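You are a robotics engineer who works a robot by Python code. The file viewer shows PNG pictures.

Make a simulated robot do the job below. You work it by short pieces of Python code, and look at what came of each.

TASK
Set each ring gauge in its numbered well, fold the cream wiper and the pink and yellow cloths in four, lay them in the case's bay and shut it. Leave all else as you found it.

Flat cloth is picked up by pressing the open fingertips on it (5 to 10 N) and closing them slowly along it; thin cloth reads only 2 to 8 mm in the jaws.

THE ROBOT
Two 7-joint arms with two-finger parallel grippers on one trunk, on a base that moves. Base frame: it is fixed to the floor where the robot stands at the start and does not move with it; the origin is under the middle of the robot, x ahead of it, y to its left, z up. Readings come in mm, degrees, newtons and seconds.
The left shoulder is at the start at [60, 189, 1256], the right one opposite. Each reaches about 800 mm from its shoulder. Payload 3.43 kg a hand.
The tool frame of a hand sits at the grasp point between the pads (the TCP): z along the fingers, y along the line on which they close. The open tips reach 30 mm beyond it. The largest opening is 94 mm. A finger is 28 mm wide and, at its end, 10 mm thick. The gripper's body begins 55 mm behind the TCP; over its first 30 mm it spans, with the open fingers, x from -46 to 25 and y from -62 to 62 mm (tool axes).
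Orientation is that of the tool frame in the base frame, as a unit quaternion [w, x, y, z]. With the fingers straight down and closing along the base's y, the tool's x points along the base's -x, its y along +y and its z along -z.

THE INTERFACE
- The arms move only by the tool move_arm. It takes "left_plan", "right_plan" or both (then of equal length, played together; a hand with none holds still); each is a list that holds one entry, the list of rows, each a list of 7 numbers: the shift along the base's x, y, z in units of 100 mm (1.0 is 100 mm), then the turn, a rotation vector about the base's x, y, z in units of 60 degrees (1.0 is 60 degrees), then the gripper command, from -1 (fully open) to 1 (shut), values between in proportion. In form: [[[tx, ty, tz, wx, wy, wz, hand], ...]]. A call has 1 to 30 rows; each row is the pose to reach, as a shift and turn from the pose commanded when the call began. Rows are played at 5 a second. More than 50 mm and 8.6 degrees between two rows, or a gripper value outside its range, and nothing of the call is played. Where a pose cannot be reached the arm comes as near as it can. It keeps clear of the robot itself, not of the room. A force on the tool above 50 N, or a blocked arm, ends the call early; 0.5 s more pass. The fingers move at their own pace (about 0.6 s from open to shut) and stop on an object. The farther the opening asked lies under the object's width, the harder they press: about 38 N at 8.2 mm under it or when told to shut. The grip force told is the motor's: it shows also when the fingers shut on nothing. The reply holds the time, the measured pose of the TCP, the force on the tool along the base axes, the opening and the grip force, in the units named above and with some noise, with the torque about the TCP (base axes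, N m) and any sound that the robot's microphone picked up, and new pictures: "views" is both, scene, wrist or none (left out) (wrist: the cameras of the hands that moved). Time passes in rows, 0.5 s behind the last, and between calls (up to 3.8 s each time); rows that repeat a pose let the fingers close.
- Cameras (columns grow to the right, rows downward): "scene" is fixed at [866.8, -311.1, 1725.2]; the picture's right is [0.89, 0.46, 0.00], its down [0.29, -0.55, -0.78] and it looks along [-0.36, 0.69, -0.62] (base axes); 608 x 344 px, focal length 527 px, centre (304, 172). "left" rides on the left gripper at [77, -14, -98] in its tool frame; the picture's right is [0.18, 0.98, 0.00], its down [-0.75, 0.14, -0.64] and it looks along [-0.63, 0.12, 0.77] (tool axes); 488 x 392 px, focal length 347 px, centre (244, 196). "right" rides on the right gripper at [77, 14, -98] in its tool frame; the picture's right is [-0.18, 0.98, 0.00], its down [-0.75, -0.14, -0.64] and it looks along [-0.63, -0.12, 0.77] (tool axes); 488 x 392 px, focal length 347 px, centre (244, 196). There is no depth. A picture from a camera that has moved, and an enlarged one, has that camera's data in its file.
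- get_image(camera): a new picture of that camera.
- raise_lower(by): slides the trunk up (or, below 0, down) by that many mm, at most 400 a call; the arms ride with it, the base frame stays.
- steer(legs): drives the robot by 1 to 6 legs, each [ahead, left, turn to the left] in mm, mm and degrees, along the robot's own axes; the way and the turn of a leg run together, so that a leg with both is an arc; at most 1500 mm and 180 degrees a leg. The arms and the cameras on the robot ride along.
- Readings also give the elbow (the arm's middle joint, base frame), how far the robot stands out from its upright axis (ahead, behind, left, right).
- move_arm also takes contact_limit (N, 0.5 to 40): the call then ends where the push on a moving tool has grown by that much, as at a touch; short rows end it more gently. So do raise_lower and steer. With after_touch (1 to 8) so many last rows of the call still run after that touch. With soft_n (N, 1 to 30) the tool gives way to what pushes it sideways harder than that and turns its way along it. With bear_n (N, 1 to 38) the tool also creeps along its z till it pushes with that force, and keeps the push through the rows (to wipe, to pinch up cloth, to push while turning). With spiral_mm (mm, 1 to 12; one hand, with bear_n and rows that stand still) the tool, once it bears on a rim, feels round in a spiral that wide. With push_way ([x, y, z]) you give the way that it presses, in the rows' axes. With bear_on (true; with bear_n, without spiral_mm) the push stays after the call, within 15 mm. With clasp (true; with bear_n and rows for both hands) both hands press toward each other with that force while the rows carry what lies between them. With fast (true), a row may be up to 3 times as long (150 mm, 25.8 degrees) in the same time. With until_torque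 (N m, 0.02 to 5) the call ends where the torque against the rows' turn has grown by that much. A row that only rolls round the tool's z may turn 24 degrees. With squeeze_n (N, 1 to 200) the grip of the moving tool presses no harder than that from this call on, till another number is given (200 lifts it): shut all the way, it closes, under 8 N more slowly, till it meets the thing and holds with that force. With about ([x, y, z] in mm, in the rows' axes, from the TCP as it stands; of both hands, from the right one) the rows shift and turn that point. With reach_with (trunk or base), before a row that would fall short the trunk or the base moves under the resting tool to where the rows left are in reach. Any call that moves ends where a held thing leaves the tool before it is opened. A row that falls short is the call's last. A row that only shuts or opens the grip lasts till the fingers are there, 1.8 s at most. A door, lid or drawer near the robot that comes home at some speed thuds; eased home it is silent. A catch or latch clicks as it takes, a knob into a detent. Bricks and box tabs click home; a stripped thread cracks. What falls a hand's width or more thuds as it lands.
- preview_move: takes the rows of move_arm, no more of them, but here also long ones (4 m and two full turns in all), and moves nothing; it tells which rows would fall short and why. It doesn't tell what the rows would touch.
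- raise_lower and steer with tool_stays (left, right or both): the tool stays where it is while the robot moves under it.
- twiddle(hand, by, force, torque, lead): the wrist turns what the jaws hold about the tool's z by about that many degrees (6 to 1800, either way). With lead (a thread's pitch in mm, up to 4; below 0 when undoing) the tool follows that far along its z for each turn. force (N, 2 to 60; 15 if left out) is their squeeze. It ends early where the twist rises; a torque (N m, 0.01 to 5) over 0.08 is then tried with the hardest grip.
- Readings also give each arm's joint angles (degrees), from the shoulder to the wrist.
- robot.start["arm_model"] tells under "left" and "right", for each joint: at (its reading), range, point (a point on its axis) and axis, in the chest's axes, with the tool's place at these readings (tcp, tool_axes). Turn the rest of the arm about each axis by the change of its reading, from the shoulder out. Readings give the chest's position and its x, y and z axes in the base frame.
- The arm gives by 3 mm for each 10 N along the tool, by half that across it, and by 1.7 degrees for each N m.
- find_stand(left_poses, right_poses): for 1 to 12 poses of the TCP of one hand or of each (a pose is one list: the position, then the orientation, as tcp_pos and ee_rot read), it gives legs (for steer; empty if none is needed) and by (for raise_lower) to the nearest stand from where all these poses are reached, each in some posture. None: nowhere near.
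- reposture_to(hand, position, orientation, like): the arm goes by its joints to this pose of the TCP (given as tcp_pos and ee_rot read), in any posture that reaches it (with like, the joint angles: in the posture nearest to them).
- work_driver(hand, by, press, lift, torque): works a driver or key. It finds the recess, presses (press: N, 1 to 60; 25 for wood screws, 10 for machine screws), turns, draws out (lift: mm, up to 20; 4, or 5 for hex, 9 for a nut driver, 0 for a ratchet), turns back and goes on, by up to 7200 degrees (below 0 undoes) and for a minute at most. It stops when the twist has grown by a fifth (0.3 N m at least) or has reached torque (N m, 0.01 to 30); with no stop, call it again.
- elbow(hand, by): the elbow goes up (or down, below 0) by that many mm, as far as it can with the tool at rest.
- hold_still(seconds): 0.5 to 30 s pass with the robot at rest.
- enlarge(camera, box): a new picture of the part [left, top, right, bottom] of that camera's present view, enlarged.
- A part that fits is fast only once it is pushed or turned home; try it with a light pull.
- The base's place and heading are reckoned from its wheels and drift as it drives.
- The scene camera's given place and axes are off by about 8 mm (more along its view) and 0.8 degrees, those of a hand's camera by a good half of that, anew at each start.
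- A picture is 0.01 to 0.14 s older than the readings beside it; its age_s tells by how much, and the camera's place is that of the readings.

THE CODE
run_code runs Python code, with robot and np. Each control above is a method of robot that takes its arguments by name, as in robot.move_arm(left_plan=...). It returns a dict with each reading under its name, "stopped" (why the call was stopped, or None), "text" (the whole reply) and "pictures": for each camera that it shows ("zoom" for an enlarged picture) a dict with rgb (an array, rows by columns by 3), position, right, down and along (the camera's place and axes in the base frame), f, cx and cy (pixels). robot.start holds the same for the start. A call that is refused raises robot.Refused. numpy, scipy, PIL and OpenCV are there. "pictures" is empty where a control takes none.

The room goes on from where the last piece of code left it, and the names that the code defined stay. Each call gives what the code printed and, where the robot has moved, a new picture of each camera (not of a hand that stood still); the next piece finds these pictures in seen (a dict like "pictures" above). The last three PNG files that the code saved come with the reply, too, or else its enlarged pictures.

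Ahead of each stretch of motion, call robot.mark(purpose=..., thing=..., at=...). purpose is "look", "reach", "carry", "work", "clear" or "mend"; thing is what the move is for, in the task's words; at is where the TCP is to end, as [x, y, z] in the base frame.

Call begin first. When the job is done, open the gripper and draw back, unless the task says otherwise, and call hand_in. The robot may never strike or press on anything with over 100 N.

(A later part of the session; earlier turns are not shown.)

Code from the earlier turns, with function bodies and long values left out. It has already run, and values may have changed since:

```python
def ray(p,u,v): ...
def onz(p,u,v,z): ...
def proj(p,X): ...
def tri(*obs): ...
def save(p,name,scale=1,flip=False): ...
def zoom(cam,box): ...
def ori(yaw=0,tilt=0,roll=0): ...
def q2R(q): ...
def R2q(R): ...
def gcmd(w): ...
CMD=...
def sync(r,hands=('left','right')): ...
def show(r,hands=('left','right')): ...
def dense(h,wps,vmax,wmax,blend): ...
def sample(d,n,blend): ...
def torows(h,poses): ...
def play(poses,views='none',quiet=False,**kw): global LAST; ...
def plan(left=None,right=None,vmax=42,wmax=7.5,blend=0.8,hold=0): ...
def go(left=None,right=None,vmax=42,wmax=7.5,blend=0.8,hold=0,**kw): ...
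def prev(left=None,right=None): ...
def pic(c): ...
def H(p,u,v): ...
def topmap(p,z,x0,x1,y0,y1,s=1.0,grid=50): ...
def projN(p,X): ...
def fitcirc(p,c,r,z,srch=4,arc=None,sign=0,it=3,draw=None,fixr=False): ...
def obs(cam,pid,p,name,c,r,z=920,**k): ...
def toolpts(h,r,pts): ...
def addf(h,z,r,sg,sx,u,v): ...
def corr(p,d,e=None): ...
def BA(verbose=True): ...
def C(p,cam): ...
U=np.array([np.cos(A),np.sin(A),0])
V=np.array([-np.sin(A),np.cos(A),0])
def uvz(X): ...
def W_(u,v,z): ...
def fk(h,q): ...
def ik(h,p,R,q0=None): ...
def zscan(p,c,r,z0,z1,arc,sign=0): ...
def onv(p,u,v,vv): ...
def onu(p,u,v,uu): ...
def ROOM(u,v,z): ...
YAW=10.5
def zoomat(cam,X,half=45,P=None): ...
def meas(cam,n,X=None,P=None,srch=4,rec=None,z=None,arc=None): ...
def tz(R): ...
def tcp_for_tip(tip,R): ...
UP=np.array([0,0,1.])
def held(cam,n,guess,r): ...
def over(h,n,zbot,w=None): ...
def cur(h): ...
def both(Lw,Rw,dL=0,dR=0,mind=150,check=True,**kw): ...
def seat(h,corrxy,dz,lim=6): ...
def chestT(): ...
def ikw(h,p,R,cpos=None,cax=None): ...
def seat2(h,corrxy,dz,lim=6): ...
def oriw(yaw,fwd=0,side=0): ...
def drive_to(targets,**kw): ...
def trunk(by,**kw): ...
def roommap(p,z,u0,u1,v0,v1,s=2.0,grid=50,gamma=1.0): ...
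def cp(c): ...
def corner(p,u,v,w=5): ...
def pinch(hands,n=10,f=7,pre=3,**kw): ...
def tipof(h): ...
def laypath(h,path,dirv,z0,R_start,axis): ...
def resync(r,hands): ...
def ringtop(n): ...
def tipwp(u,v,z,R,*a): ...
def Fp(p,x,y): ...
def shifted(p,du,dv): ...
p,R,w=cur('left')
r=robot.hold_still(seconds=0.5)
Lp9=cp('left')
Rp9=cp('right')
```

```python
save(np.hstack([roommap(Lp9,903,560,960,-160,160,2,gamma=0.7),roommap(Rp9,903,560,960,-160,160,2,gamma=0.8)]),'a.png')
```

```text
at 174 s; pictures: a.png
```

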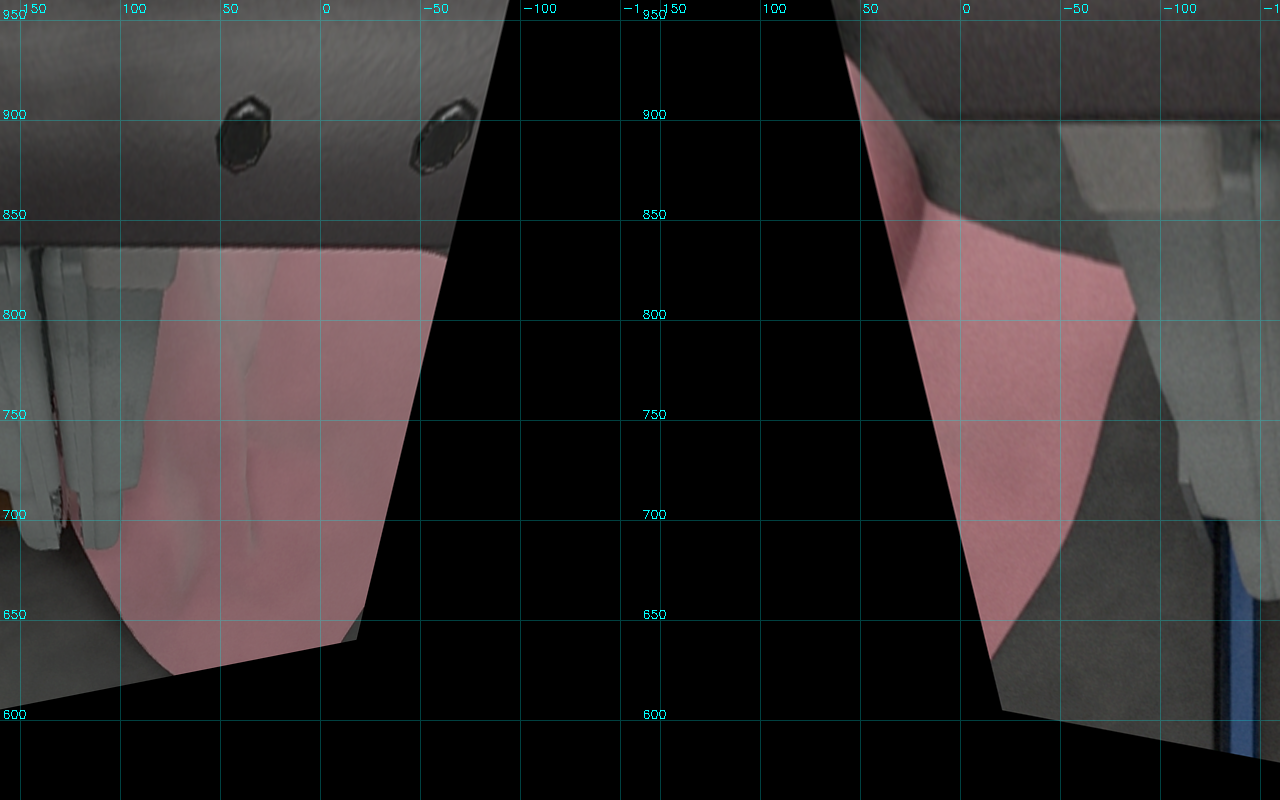

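```python
robot.mark(purpose='reach',thing='pink cloth',at=ROOM(590,-80,1110).tolist())
Rw=[(ROOM(590,-85,1120),oriw(50,0),94)];prev(right=Rw)
r=go(right=Rw,views='wrist');show(r)
Rp10=C(r['pictures']['right'],'right');save(Rp10,'a.png',2,True)
save(roommap(Rp10,903,520,960,-160,200,2,gamma=0.8),'b.png')
```

```text
every row is in reach
t 177.2 stopped: None
  right [596.3, 23.9, 1118.9] [-0.004, -0.505, 0.863, -0.001] F [-0.2, -0.1, 0.3] w 92.4 g 0.1 J [1.6, -3.7, 26.6, 117.9, -0.4, 39.5, -53.0] E [399.0, -0.1, 1512.2]
  > right joints allow a turn about the tool's z of: [220.0, -110.0]
t 177.2 stopped: None
  left [619.4, 232.5, 1024.7] [-0.003, -0.091, 0.996, -0.005] F [57.8, 129.1, -14.5] w 5.9 g 38.4 J [-28.4, 21.7, 30.9, 94.1, 1.2, 33.4, 28.9] E [452.0, 294.0, 1437.0]
  right [596.3, 23.9, 1118.9] [-0.004, -0.505, 0.863, -0.001] F [-0.2, -0.1, 0.3] w 92.4 g 0.1 J [1.6, -3.7, 26.6, 117.9, -0.4, 39.5, -53.0] E [399.0, -0.1, 1512.2]
  > right joints allow a turn about the tool's z of: [220.0, -110.0]
at 177 s; pictures: scene, right, a.png, b.png
```

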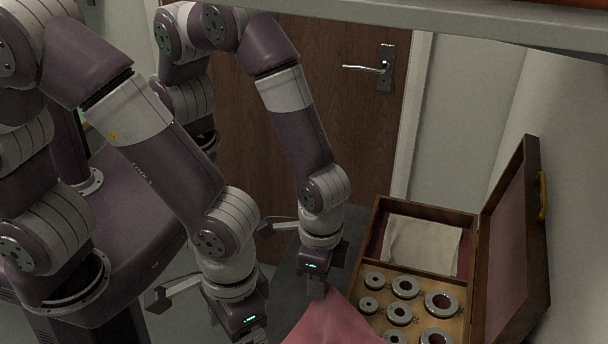

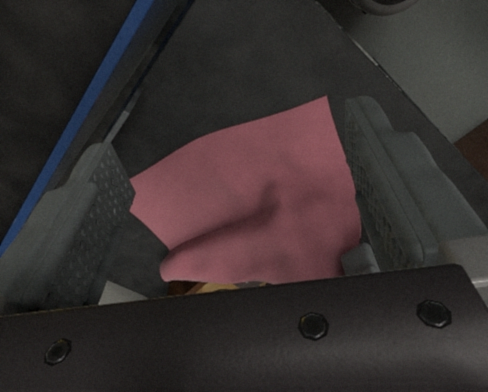

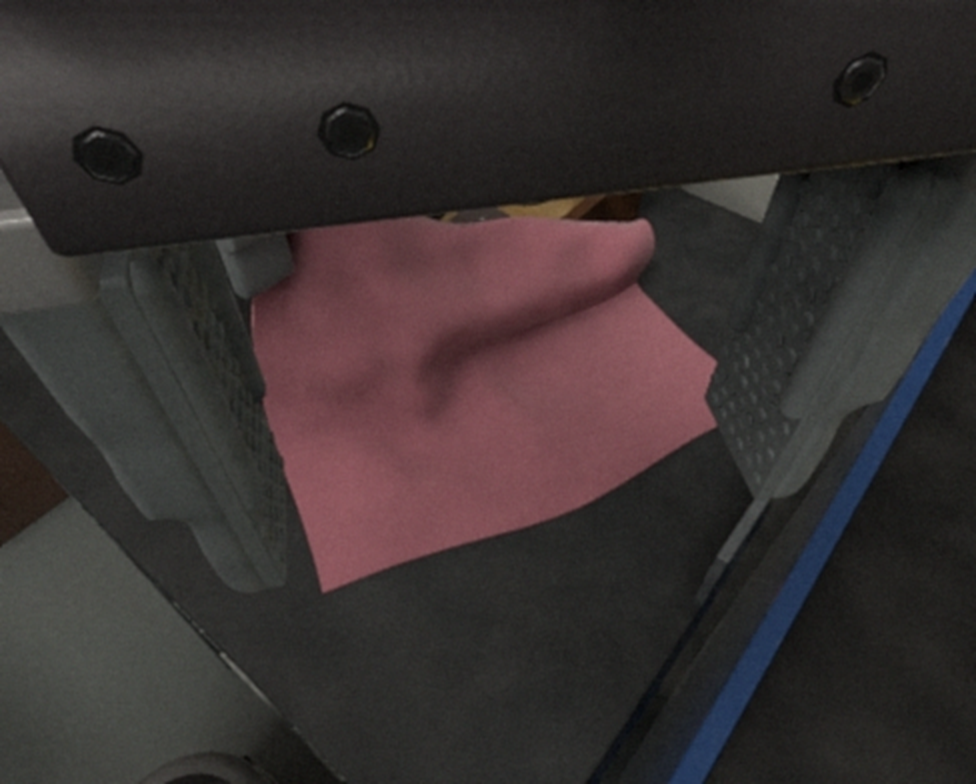

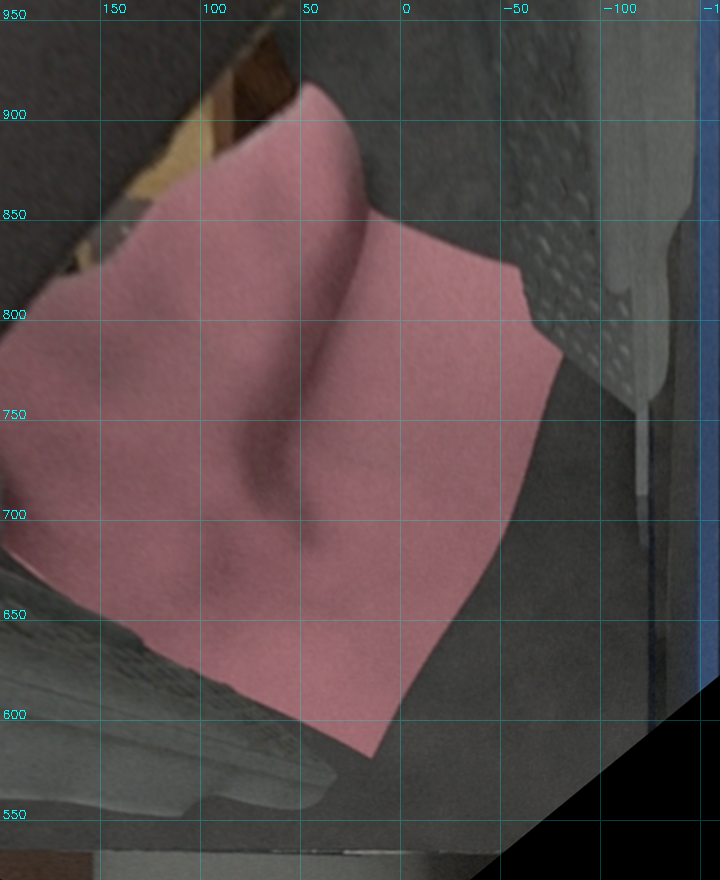

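```python
p,R,w=cur('left')
robot.mark(purpose='mend',thing='pink cloth',at=p.tolist())
r=play({'left':[(p,R,45)]*2},views='both');show(r)
Rp11=cp('right');Lp11=cp('left');save(Rp11,'a.png',2,True);save(zoom('scene',[240,240,420,344]),'b.png',1.5)
```

```text
t 178.8 stopped: None
  left [618.8, 230.9, 1024.4] [-0.001, -0.091, 0.996, -0.005] F [-0.1, 0.0, -0.1] w 45.1 g 0.1 J [-28.7, 21.5, 31.1, 94.3, 0.9, 33.0, 29.4] E [451.1, 292.9, 1438.0]
  > left joints allow a turn about the tool's z of: [200.0, -140.0]
t 178.8 stopped: None
  left [618.8, 230.9, 1024.4] [-0.001, -0.091, 0.996, -0.005] F [-0.1, 0.0, -0.1] w 45.1 g 0.1 J [-28.7, 21.5, 31.1, 94.3, 0.9, 33.0, 29.4] E [451.1, 292.9, 1438.0]
  right [596.3, 23.9, 1118.8] [-0.004, -0.505, 0.863, -0.001] F [-0.1, -0.3, 0.4] w 92.4 g 0.1 J [1.6, -3.7, 26.6, 117.9, -0.4, 39.5, -52.9] E [399.0, -0.1, 1512.2]
  > left joints allow a turn about the tool's z of: [200.0, -140.0]
at 179 s; pictures: scene, left, a.png, b.png
```

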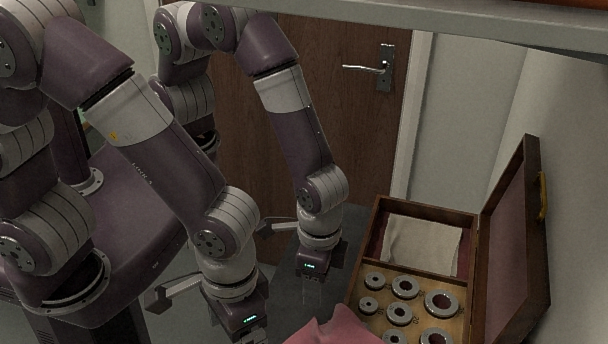

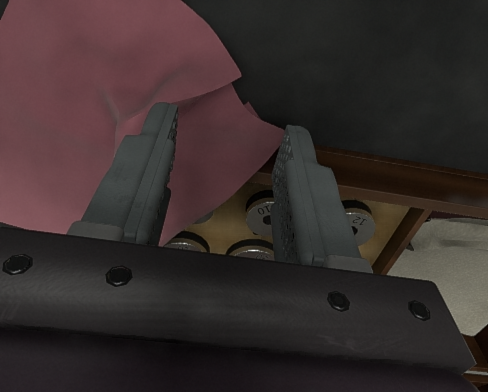

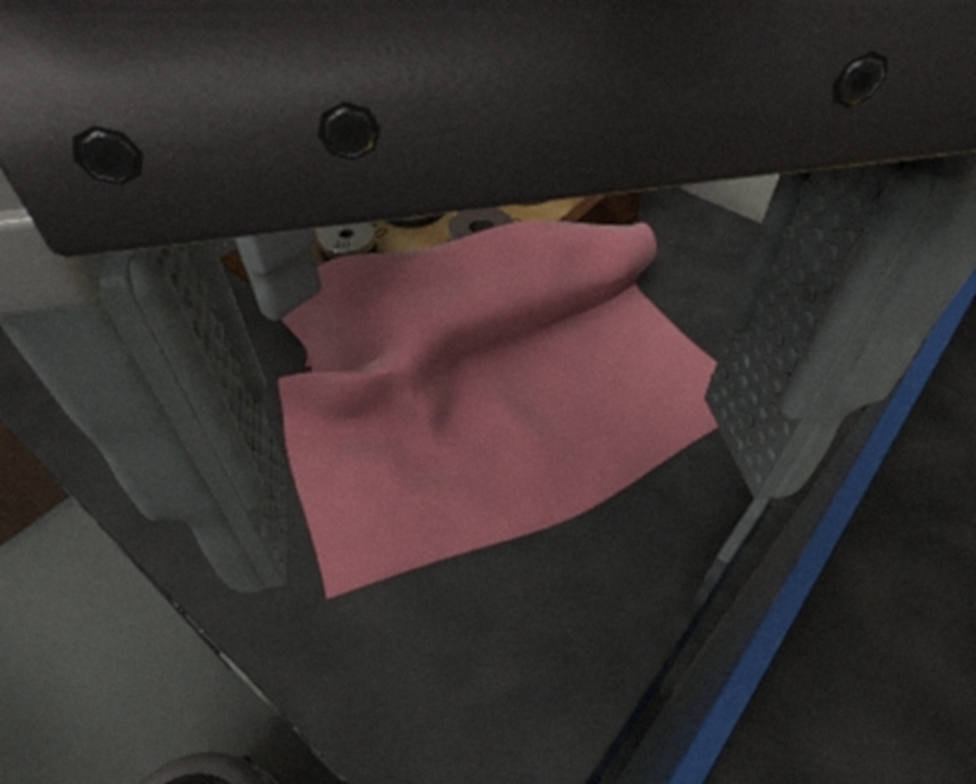

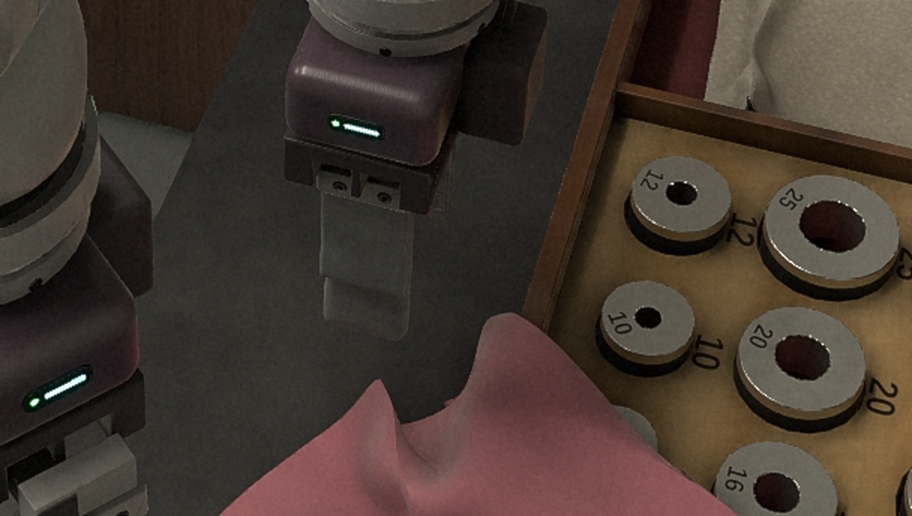

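```python
def az(a): return U*np.cos(np.radians(a))+V*np.sin(np.radians(a))
N=onz(Rp11,*corner(Rp11,488-328/2,392-598/2),902);print('N',uvz(N))
ON=oriw(62);ORr=oriw(72)
pN=N+31*az(-28)+17*az(62);pR=ROOM(822,-93,902)-31*az(-18)+17*az(72)
robot.mark(purpose='reach',thing='pink cloth',at=(pN+30*UP).tolist())
r=both([(ROOM(630,70,1020),oriw(30),42),(pN+85*UP,ON,42)],[(ROOM(720,-85,1080),oriw(65),60),(pR+95*UP,ORr,42)],dL=2,views='wrist')
Lp12=C(r['pictures']['left'],'left');Rp12=C(r['pictures']['right'],'right')
save(np.hstack([roommap(Lp12,902,540,720,-70,110,3.5,grid=20,gamma=0.7),roommap(Rp12,902,720,900,-140,40,3.5,grid=20,gamma=0.8)]),'a.png')
```

```text
N [580.33  11.22 902.  ]
gap [205, 200, 197, 196, 197, 202, 210, 210, 205, 202, 199, 198]
t 181.6 stopped: None
  left [604.3, 122.5, 986.5] [0.0, -0.591, 0.806, -0.002] F [0.2, -0.1, 0.0] w 42.0 g 0.1 J [-43.7, 32.1, 29.8, 85.0, 0.0, 32.8, 107.3] E [455.1, 225.0, 1400.1]
  right [796.7, 78.7, 995.7] [-0.001, -0.661, 0.75, 0.001] F [-0.2, -0.2, -0.1] w 41.1 g 0.1 J [-1.7, 45.2, 19.6, 70.3, 0.0, 45.0, -72.1] E [583.0, 38.9, 1369.0]
  > left joints allow a turn about the tool's z of: [280.0, -60.0]
  > right joints allow a turn about the tool's z of: [240.0, -100.0]
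at 182 s; pictures: scene, right, left, a.png
```

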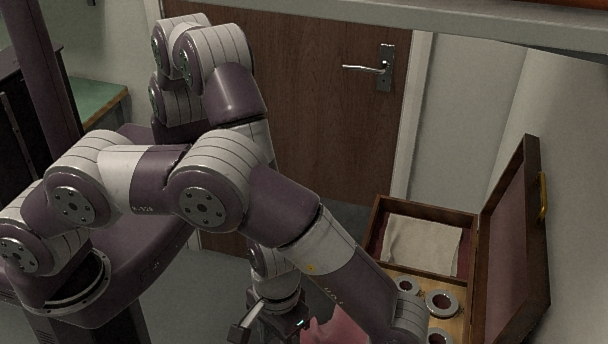

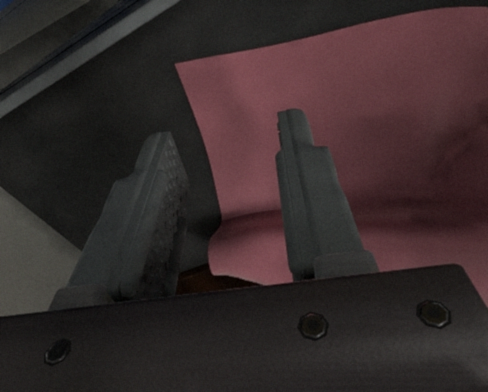

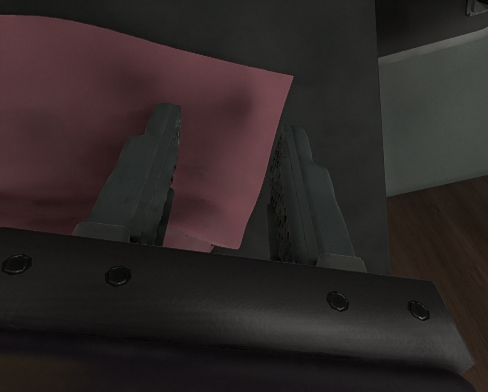

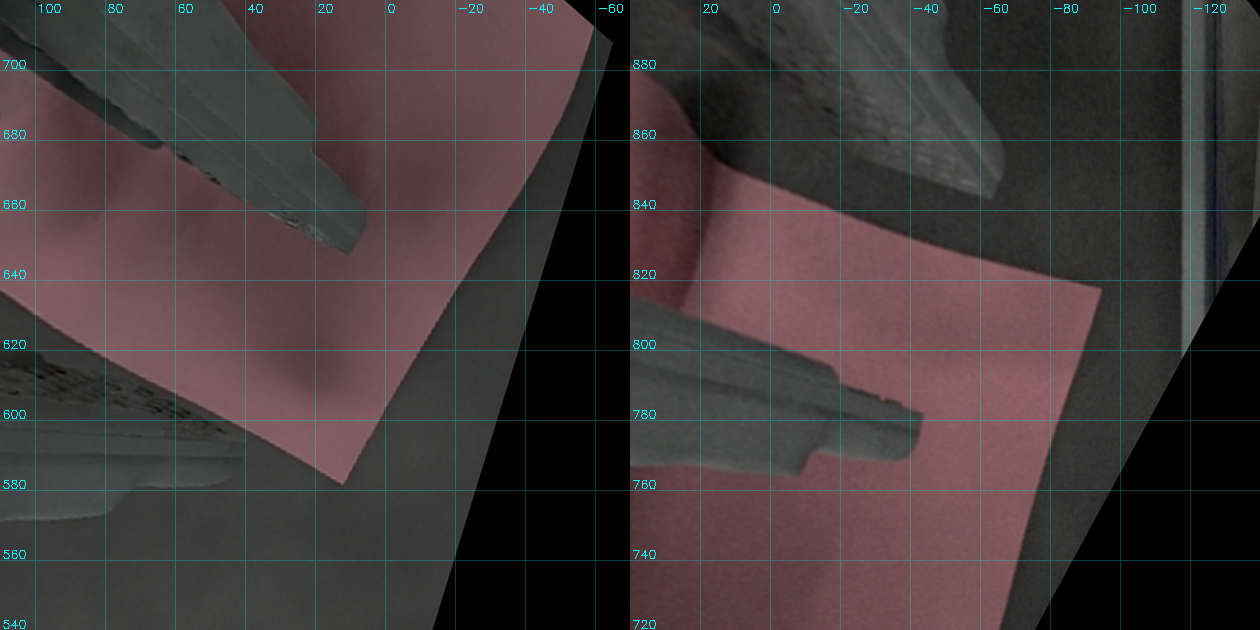

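```python
ON=oriw(60)
pN=ROOM(581.5,12,902)+31*az(-30)+17*az(60);pR=ROOM(818,-94.5,902)-31*az(-18)+17*az(72)
r=both([(pN+37*UP,ON,42,22)],[(pR+37*UP,ORr,42,22)])
robot.mark(purpose='work',thing='pink cloth',at=(pN+30*UP).tolist())
r=pinch(['left','right'],n=8,pre=1,squeeze_n=12)
```

```text
gap [198, 196, 195, 194, 194]
t 183.2 stopped: None
  left [604.7, 123.0, 937.9] [0.001, -0.576, 0.817, 0.0] F [0.2, 0.0, 0.2] w 42.0 g 0.1 J [-43.7, 38.7, 31.6, 81.5, -0.3, 28.0, 105.4] E [472.0, 214.0, 1365.9]
  right [792.3, 75.9, 937.5] [-0.001, -0.661, 0.75, 0.001] F [-0.1, -0.2, 0.0] w 41.1 g 0.1 J [-1.5, 51.3, 21.9, 68.0, 0.0, 38.9, -72.4] E [598.0, 40.9, 1333.1]
  > left joints allow a turn about the tool's z of: [270.0, -60.0]
  > right joints allow a turn about the tool's z of: [240.0, -100.0]
t 187.4 stopped: None
  left [604.9, 122.9, 933.8] [0.003, -0.577, 0.817, -0.004] F [-1.0, -0.3, 7.6] w 0.0 g 19.9 J [-43.7, 39.3, 31.8, 81.2, -0.3, 27.1, 105.4] E [472.9, 212.9, 1362.9]
  right [793.3, 77.3, 935.2] [0.001, -0.661, 0.75, 0.0] F [-0.1, -0.2, 6.2] w 2.9 g 12.4 J [-1.5, 51.9, 21.8, 67.5, 0.1, 38.7, -72.4] E [599.1, 41.0, 1330.1]
  > left joints allow a turn about the tool's z of: [270.0, -60.0]
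  > right joints allow a turn about the tool's z of: [240.0, -100.0]
at 187 s; pictures: scene, right, left
```

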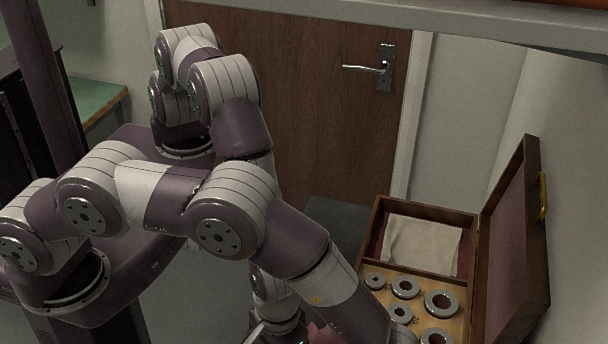

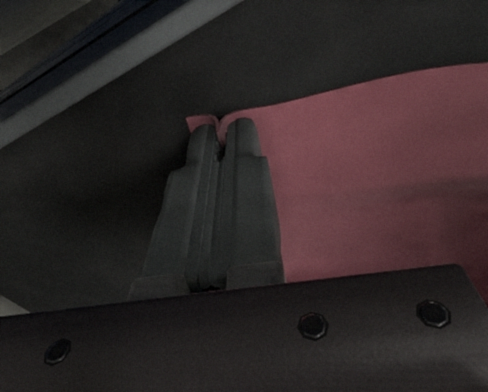

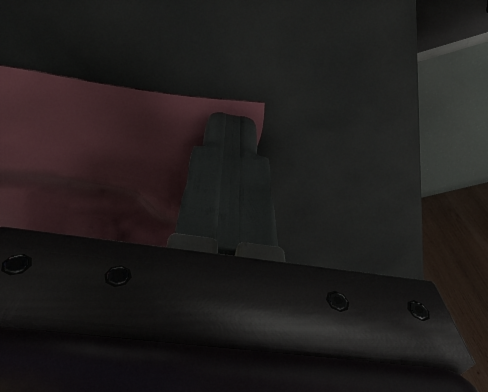

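```python
Lp13=C(r['pictures']['left'],'left')
N=onz(Lp13,*corner(Lp13,264,103,4),903);E=onz(Lp13,60,78,903);Sd=onz(Lp13,263,130,903);print(uvz(N),uvz(E),uvz(Sd))
a_=np.degrees(np.arctan2((E-N)@V,(E-N)@U));print(a_)
ON=oriw(a_+90);pN=N+32*az(a_)+18*az(a_+90);pN[2]=938
robot.mark(purpose='mend',thing='pink cloth',at=pN.tolist())
p=CMD['left']['p'].copy()
r=play({'left':[(p+8*UP,ON,0),(0.5*(p+pN)+8*UP,ON,25),(pN+4*UP,ON,42),(pN,ON,42)]},views='wrist')
def pinch2(spec,n=8,f=7,pre=1,**kw):
    ps={}
    for h,d in spec.items():
        p,R,w=cur(h);ps[h]=[(p,R,w)]*pre+[(p+d*(w/2)*(i+1)/n,R,w*(1-(i+1)/n)) for i in range(n)]+[(p+d*w/2,R,0)]
    return play(ps,bear_n=f,views='wrist',**kw)
save(r['pictures']['left'],'a.png',1.3)
r=pinch2({'left':az(a_)},squeeze_n=12);show(r,['right'])
```

```text
[596.86  -1.47 903.  ] [669.37 -37.31 903.  ] [601.19  10.15 903.  ]
-26.29898966054018
t 188.6 stopped: None
  left [623.0, 116.3, 935.3] [-0.002, -0.604, 0.797, 0.002] F [0.3, 0.0, 0.3] w 42.5 g 0.0 J [-43.0, 42.7, 29.2, 76.8, 0.1, 31.5, 108.2] E [481.0, 212.0, 1353.9]
  > left joints allow a turn about the tool's z of: [280.0, -60.0]
t 191.3 stopped: None
  left [643.0, 109.8, 934.1] [-0.002, -0.603, 0.798, 0.0] F [0.0, -0.5, 7.0] w 4.2 g 8.1 J [-42.1, 46.5, 26.8, 72.1, 0.4, 34.5, 107.1] E [490.0, 211.2, 1342.9]
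  > left joints allow a turn about the tool's z of: [280.0, -60.0]
t 191.3 stopped: None
  right [793.3, 77.3, 935.2] [0.001, -0.661, 0.75, 0.001] F [-0.5, -0.1, 7.1] w 2.9 g 11.8 J [-1.5, 51.8, 21.9, 67.6, 0.1, 38.7, -72.4] E [598.9, 42.0, 1331.1]
  > left joints allow a turn about the tool's z of: [280.0, -60.0]
at 191 s; pictures: scene, left, a.png
```

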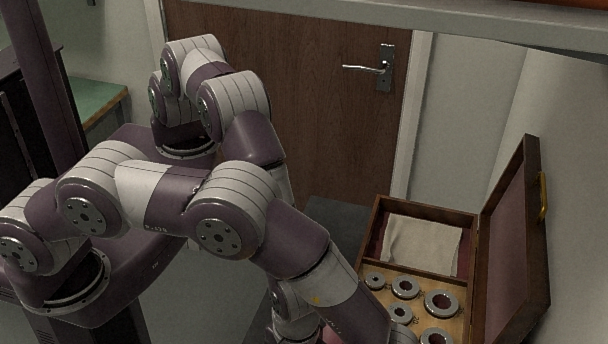

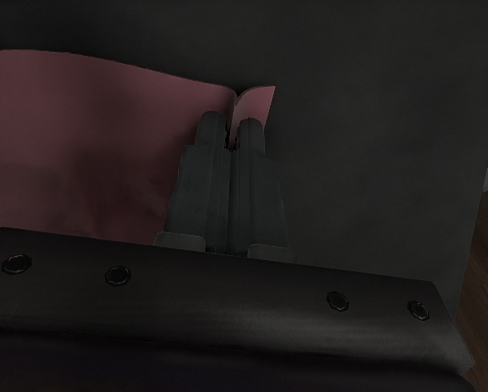

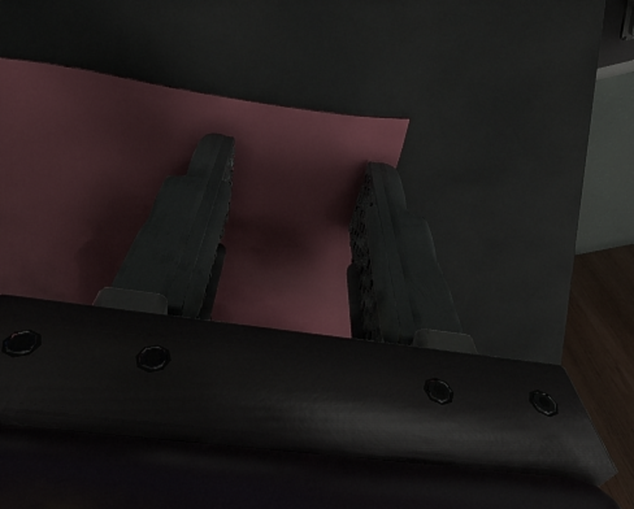

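```python
def pair(u,v,z,yaw,dist,tilt=0,roll=0,sp=30,w=None):
    c=ROOM(u,v,z);d=az(yaw+90);out=[]
    for sg in(1,-1):
        R=ori(YAW+yaw,tilt,-sg*roll);out.append((tcp_for_tip(c+sg*d*dist/2,R),R,w,sp))
    return out
print(tz(pair(600,0,1000,0,150,0,10)[0][1])@V)
def pairmove(specs,check=True,**kw):
    Lw=[s[0] for s in specs];Rw=[s[1] for s in specs]
    # same timing for both hands
    DL=dense('left',Lw,30,7,0);DR=dense('right',Rw,30,7,0)
    s=np.r_[0,np.cumsum(np.maximum(np.diff(DL[0]),np.diff(DR[0])))];n=int(np.ceil(s[-1]+1.5))
    ps={'left':sample((s,*DL[1:]),n,0.8),'right':sample((s,*DR[1:]),n,0.8)}
    print('n',n,'tipgap',[int(np.linalg.norm(a[0]+30*tz(a[1])-b[0]-30*tz(b[1]))) for a,b in zip(ps['left'],ps['right'])])
    if check:
        t=robot.preview_move(left_plan=[torows('left',ps['left'][:30])],right_plan=[torows('right',ps['right'][:30])])['text']
        if 'every row is in reach' not in t: raise Exception(t)
    r=play(ps,**kw);resync(r,['left','right']);return r
tl,tr=uvz(tipof('left')),uvz(tipof('right'));print(tl,tr);c=(tl+tr)/2;D=np.linalg.norm((tl-tr)[:2]);y0=np.degrees(np.arctan2(*(tl-tr)[1::-1]))-90;print(c,D,y0)
robot.mark(purpose='work',thing='pink cloth',at=ROOM(540,210,1185).tolist())
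sp=[pair(c[0]-8,c[1],960,y0-3,D,1,2,20),pair(690,-5,1020,48,D,4,4),pair(645,45,1080,28,D,7,5),pair(595,100,1130,10,D,10,5),pair(555,130,1158,0,D,12,5)]
r=pairmove(sp,views='wrist')
save(zoom('scene',[180,160,400,344]),'a.png',1.6)
```

```text
-0.17364817766693033
[652.14  -9.27 904.1 ] [794.15 -68.53 905.2 ]
[723.14 -38.9  904.65] 153.88762070594754 67.35038508812036
n 16 tipgap [153, 153, 153, 152, 152, 152, 152, 151, 152, 152, 151, 152, 153, 153, 153, 153]
t 195.7 stopped: None
  left [501.6, 307.3, 1184.3] [0.11, -0.086, 0.99, -0.031] F [0.0, -0.2, -0.2] w 2.6 g 12.5 J [-22.1, -17.2, 13.3, 135.3, -0.8, 35.4, 23.6] E [234.9, 367.0, 1537.0]
  right [530.2, 150.0, 1184.5] [0.096, -0.095, 0.989, 0.056] F [-0.1, 0.0, 0.1] w 2.9 g 12.0 J [-28.3, -19.1, 22.4, 126.5, -0.6, 37.4, 26.8] E [310.0, -16.0, 1531.2]
  > left joints allow a turn about the tool's z of: [190.0, -150.0]
  > right joints allow a turn about the tool's z of: [140.0, -200.0]
at 196 s; pictures: scene, right, left, a.png
```

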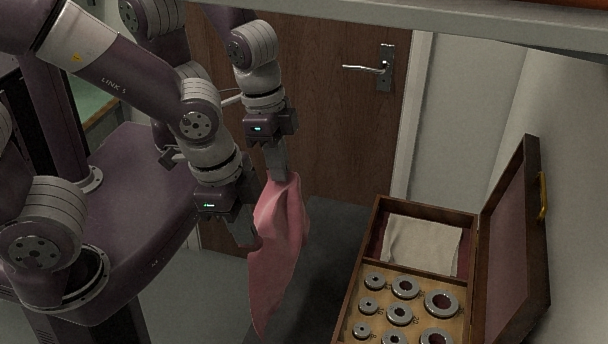

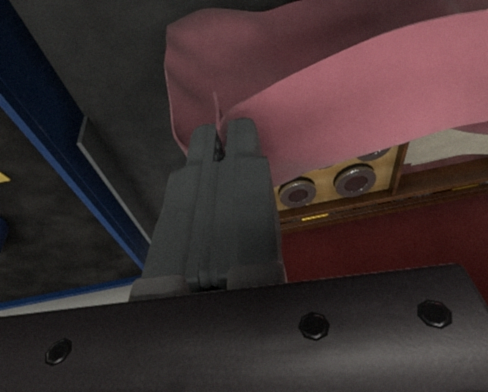

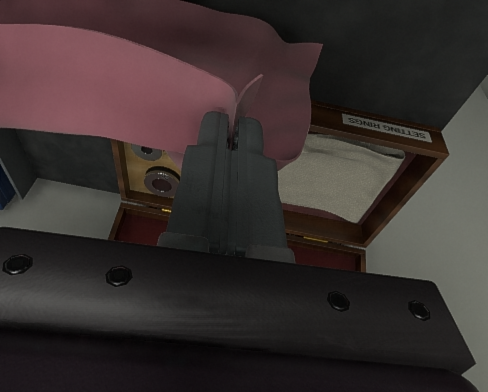

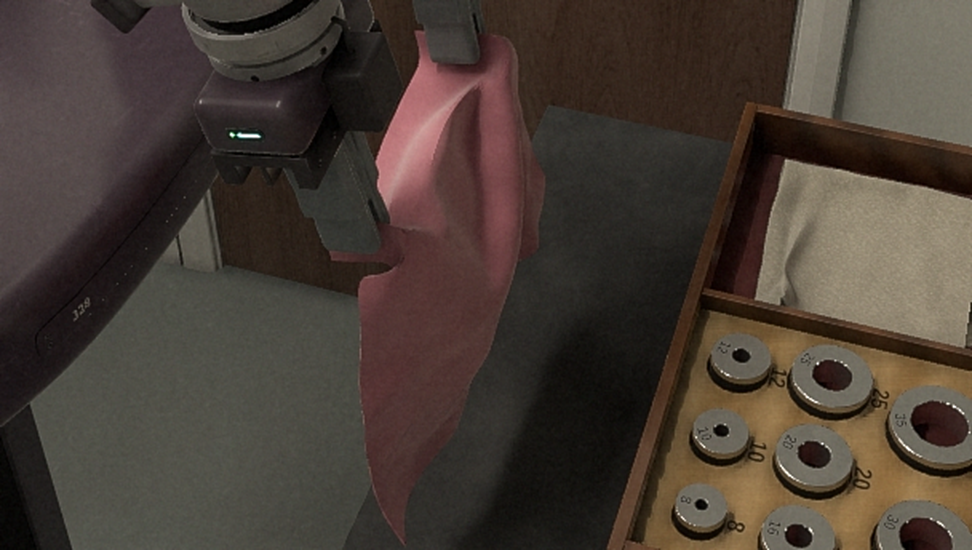

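```python
Lp14=C(r['pictures']['left'],'left');Rp14=C(r['pictures']['right'],'right')
zs14=shifted(C(zoom('scene',[180,160,400,344]),'scene'),7.5,-12)
print('BL',[ (uvz(x),e) for x,e in [tri((Lp14,322,44),(zs14,545/1.6,178/1.6))]])
print('BR',[ (uvz(x),e) for x,e in [tri((Rp14,167,25),(zs14,403/1.6,543/1.6))]])
for z in(920,935): print(z,uvz(onz(Lp14,322,44,z)),uvz(onz(Rp14,167,25,z)),uvz(onz(zs14,403/1.6,543/1.6,z)),uvz(onz(Lp14,250,18,z)),uvz(onz(Rp14,260,13,z)))
save(Lp14,'a.png',2,True);save(Rp14,'b.png',2,True)
```

```text
BL [(array([ 584.75,  267.98, 1004.63]), [8.7, 8.7])]
BR [(array([585.01,  15.67, 956.02]), [0.9, 0.9])]
920 [618.43 278.2  920.  ] [599.39   9.61 920.  ] [575.5   38.47 920.  ] [609.27 202.   920.  ] [608.31  97.89 920.  ]
935 [611.12 275.3  935.  ] [593.11  11.9  935.  ] [579.7   29.26 935.  ] [602.36 202.39 935.  ] [601.63  96.29 935.  ]
at 198 s; pictures: a.png, b.png
```

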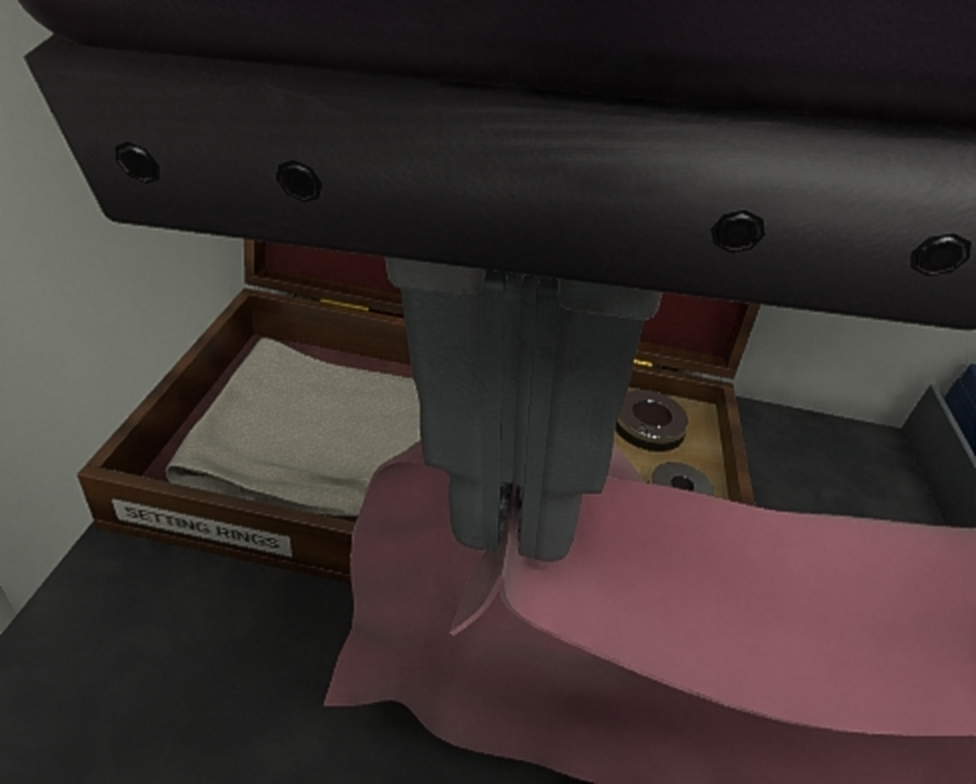

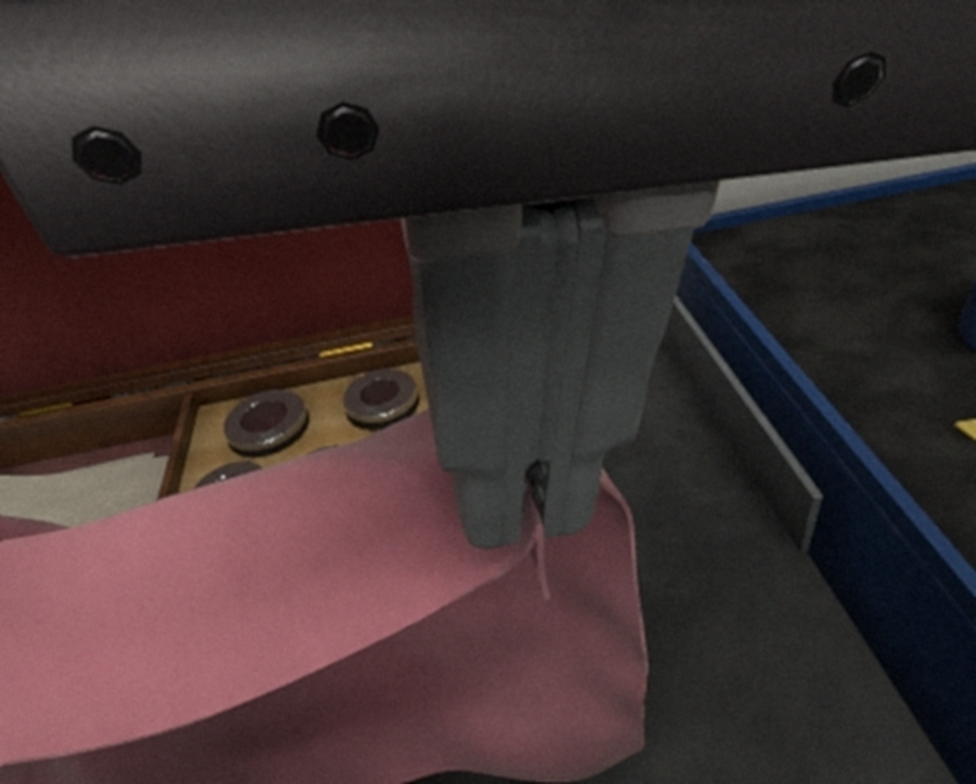

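```python
D2=160
sp=[pair(522,130,1113,0,D2-2,10,5,22),pair(540,130,1082,0,D2,6,4,20),pair(580,130,1030,0,D2,2,3,22),pair(598,130,985,0,D2,0,2,22),pair(598,130,955,0,D2,0,2,20)]
r=pairmove(sp,views='wrist')
Lp15=C(r['pictures']['left'],'left');Rp15=C(r['pictures']['right'],'right')
save(np.hstack([Lp15['rgb'][::-1,::-1],Rp15['rgb'][::-1,::-1]]),'a.png',1.5);save(zoom('scene',[220,230,400,344]),'b.png',1.5)
```

```text
n 13 tipgap [155, 156, 157, 158, 159, 159, 159, 159, 159, 160, 160, 160, 160]
t 201.1 stopped: None
  left [550.3, 316.1, 985.2] [0.002, -0.092, 0.996, -0.017] F [0.2, -0.3, 0.1] w 2.6 g 12.2 J [-16.8, 19.0, 32.8, 115.3, 8.7, 12.2, 9.8] E [453.9, 335.2, 1447.1]
  right [579.6, 156.2, 985.2] [-0.006, -0.093, 0.995, 0.021] F [-0.3, 0.5, -0.3] w 2.9 g 12.2 J [-21.9, 22.0, 29.8, 113.5, 10.1, 14.2, 10.4] E [493.0, 94.9, 1444.3]
  > left joints allow a turn about the tool's z of: [180.0, -170.0]
  > right joints allow a turn about the tool's z of: [160.0, -180.0]
at 201 s; pictures: scene, right, left, a.png, b.png
```

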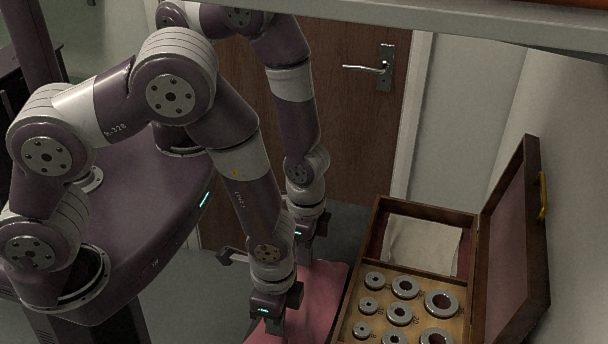

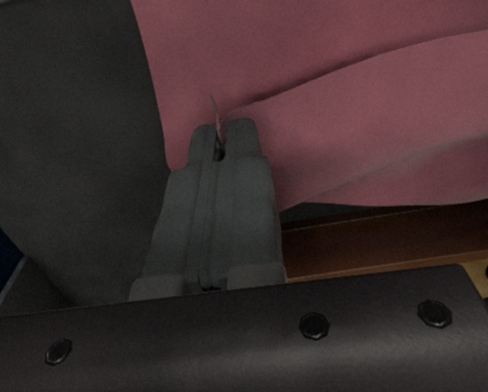

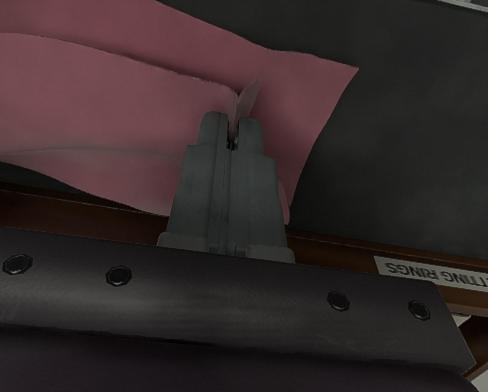

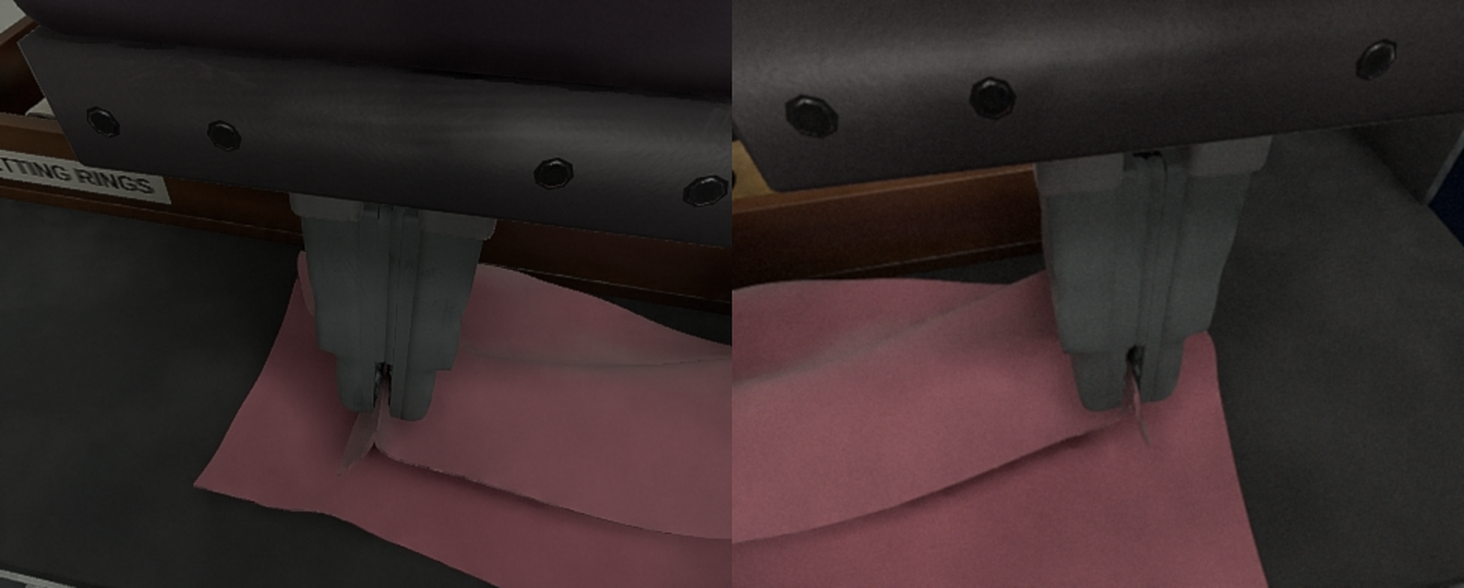

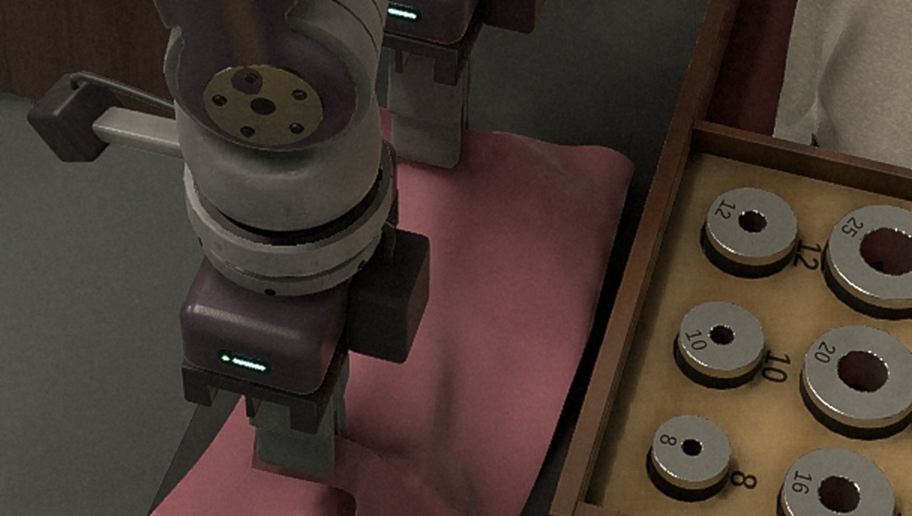

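```python
S15=shifted(cp('scene'),7.5,-12)
save(np.hstack([roommap(Lp15,902,500,720,100,300,3,grid=20,gamma=0.7),roommap(Rp15,902,500,720,-30,170,3,grid=20,gamma=0.8)]),'a.png')
zs15=shifted(C(zoom('scene',[220,230,400,344]),'scene'),7.5,-12)
save(roommap(zs15,902,500,720,60,300,3,grid=20,gamma=0.8),'b.png')
print(uvz(onz(Lp15,358,68,902)))
```

```text
[572.44 270.66 902.  ]
at 201 s; pictures: a.png, b.png
```

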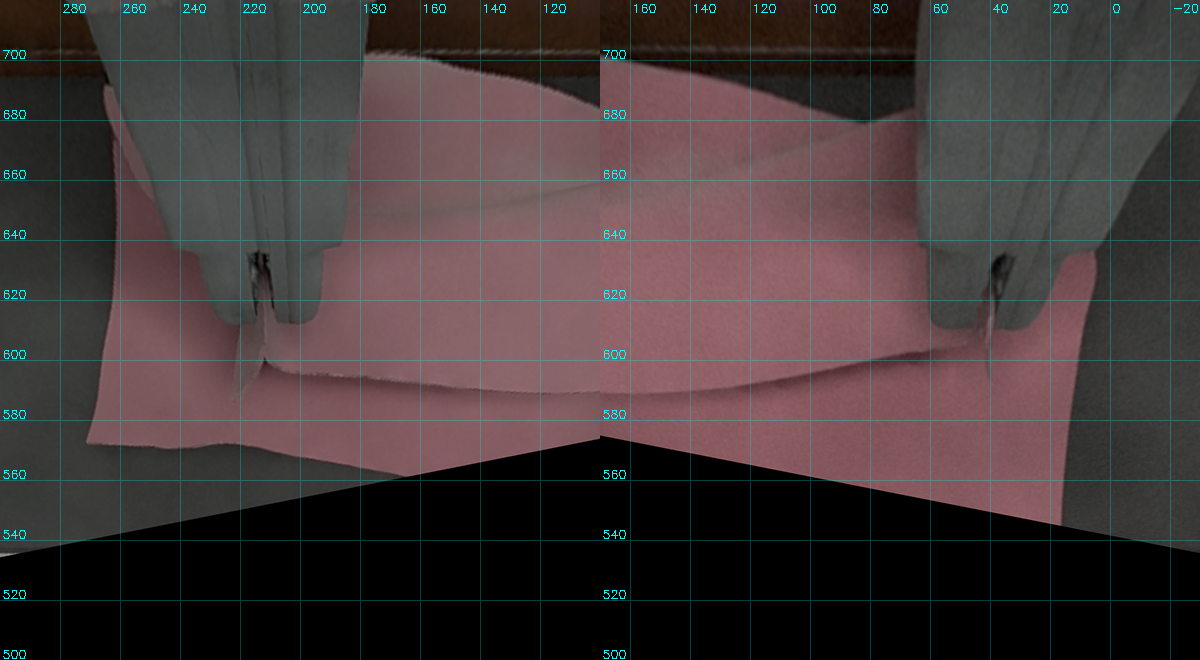

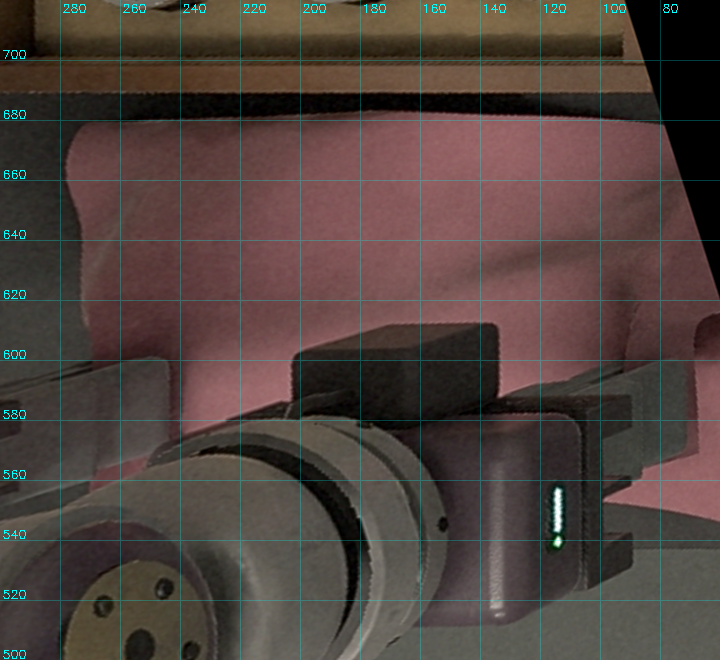

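```python
sp=[pair(582,140,932,-8,161,0,1,18),pair(578,142.5,918,-10,160,0,0,12),pair(578,142.5,909,-10,149,0,0,8)]
r=pairmove(sp,views='wrist')
save(np.hstack([r['pictures']['left']['rgb'][::-1,::-1],r['pictures']['right']['rgb'][::-1,::-1]]),'a.png',1.5)
```

```text
n 7 tipgap [159, 160, 160, 160, 157, 151, 149]
t 202.9 stopped: None
  left [542.1, 320.7, 939.0] [0.002, -0.007, 1.0, -0.002] F [0.1, 0.2, 0.4] w 2.6 g 12.1 J [-17.3, 27.4, 34.0, 114.0, 2.1, 4.3, 7.1] E [483.9, 328.9, 1411.8]
  right [542.8, 170.9, 939.2] [-0.004, -0.002, 1.0, 0.003] F [-0.5, 0.1, 0.1] w 2.9 g 13.0 J [-29.5, 28.7, 32.3, 114.1, 5.9, 5.1, 32.4] E [498.1, 133.0, 1411.1]
  > left joints allow a turn about the tool's z of: [340.0, -320.0]
  > right joints allow a turn about the tool's z of: [290.0, -210.0]
at 203 s; pictures: scene, right, left, a.png
```

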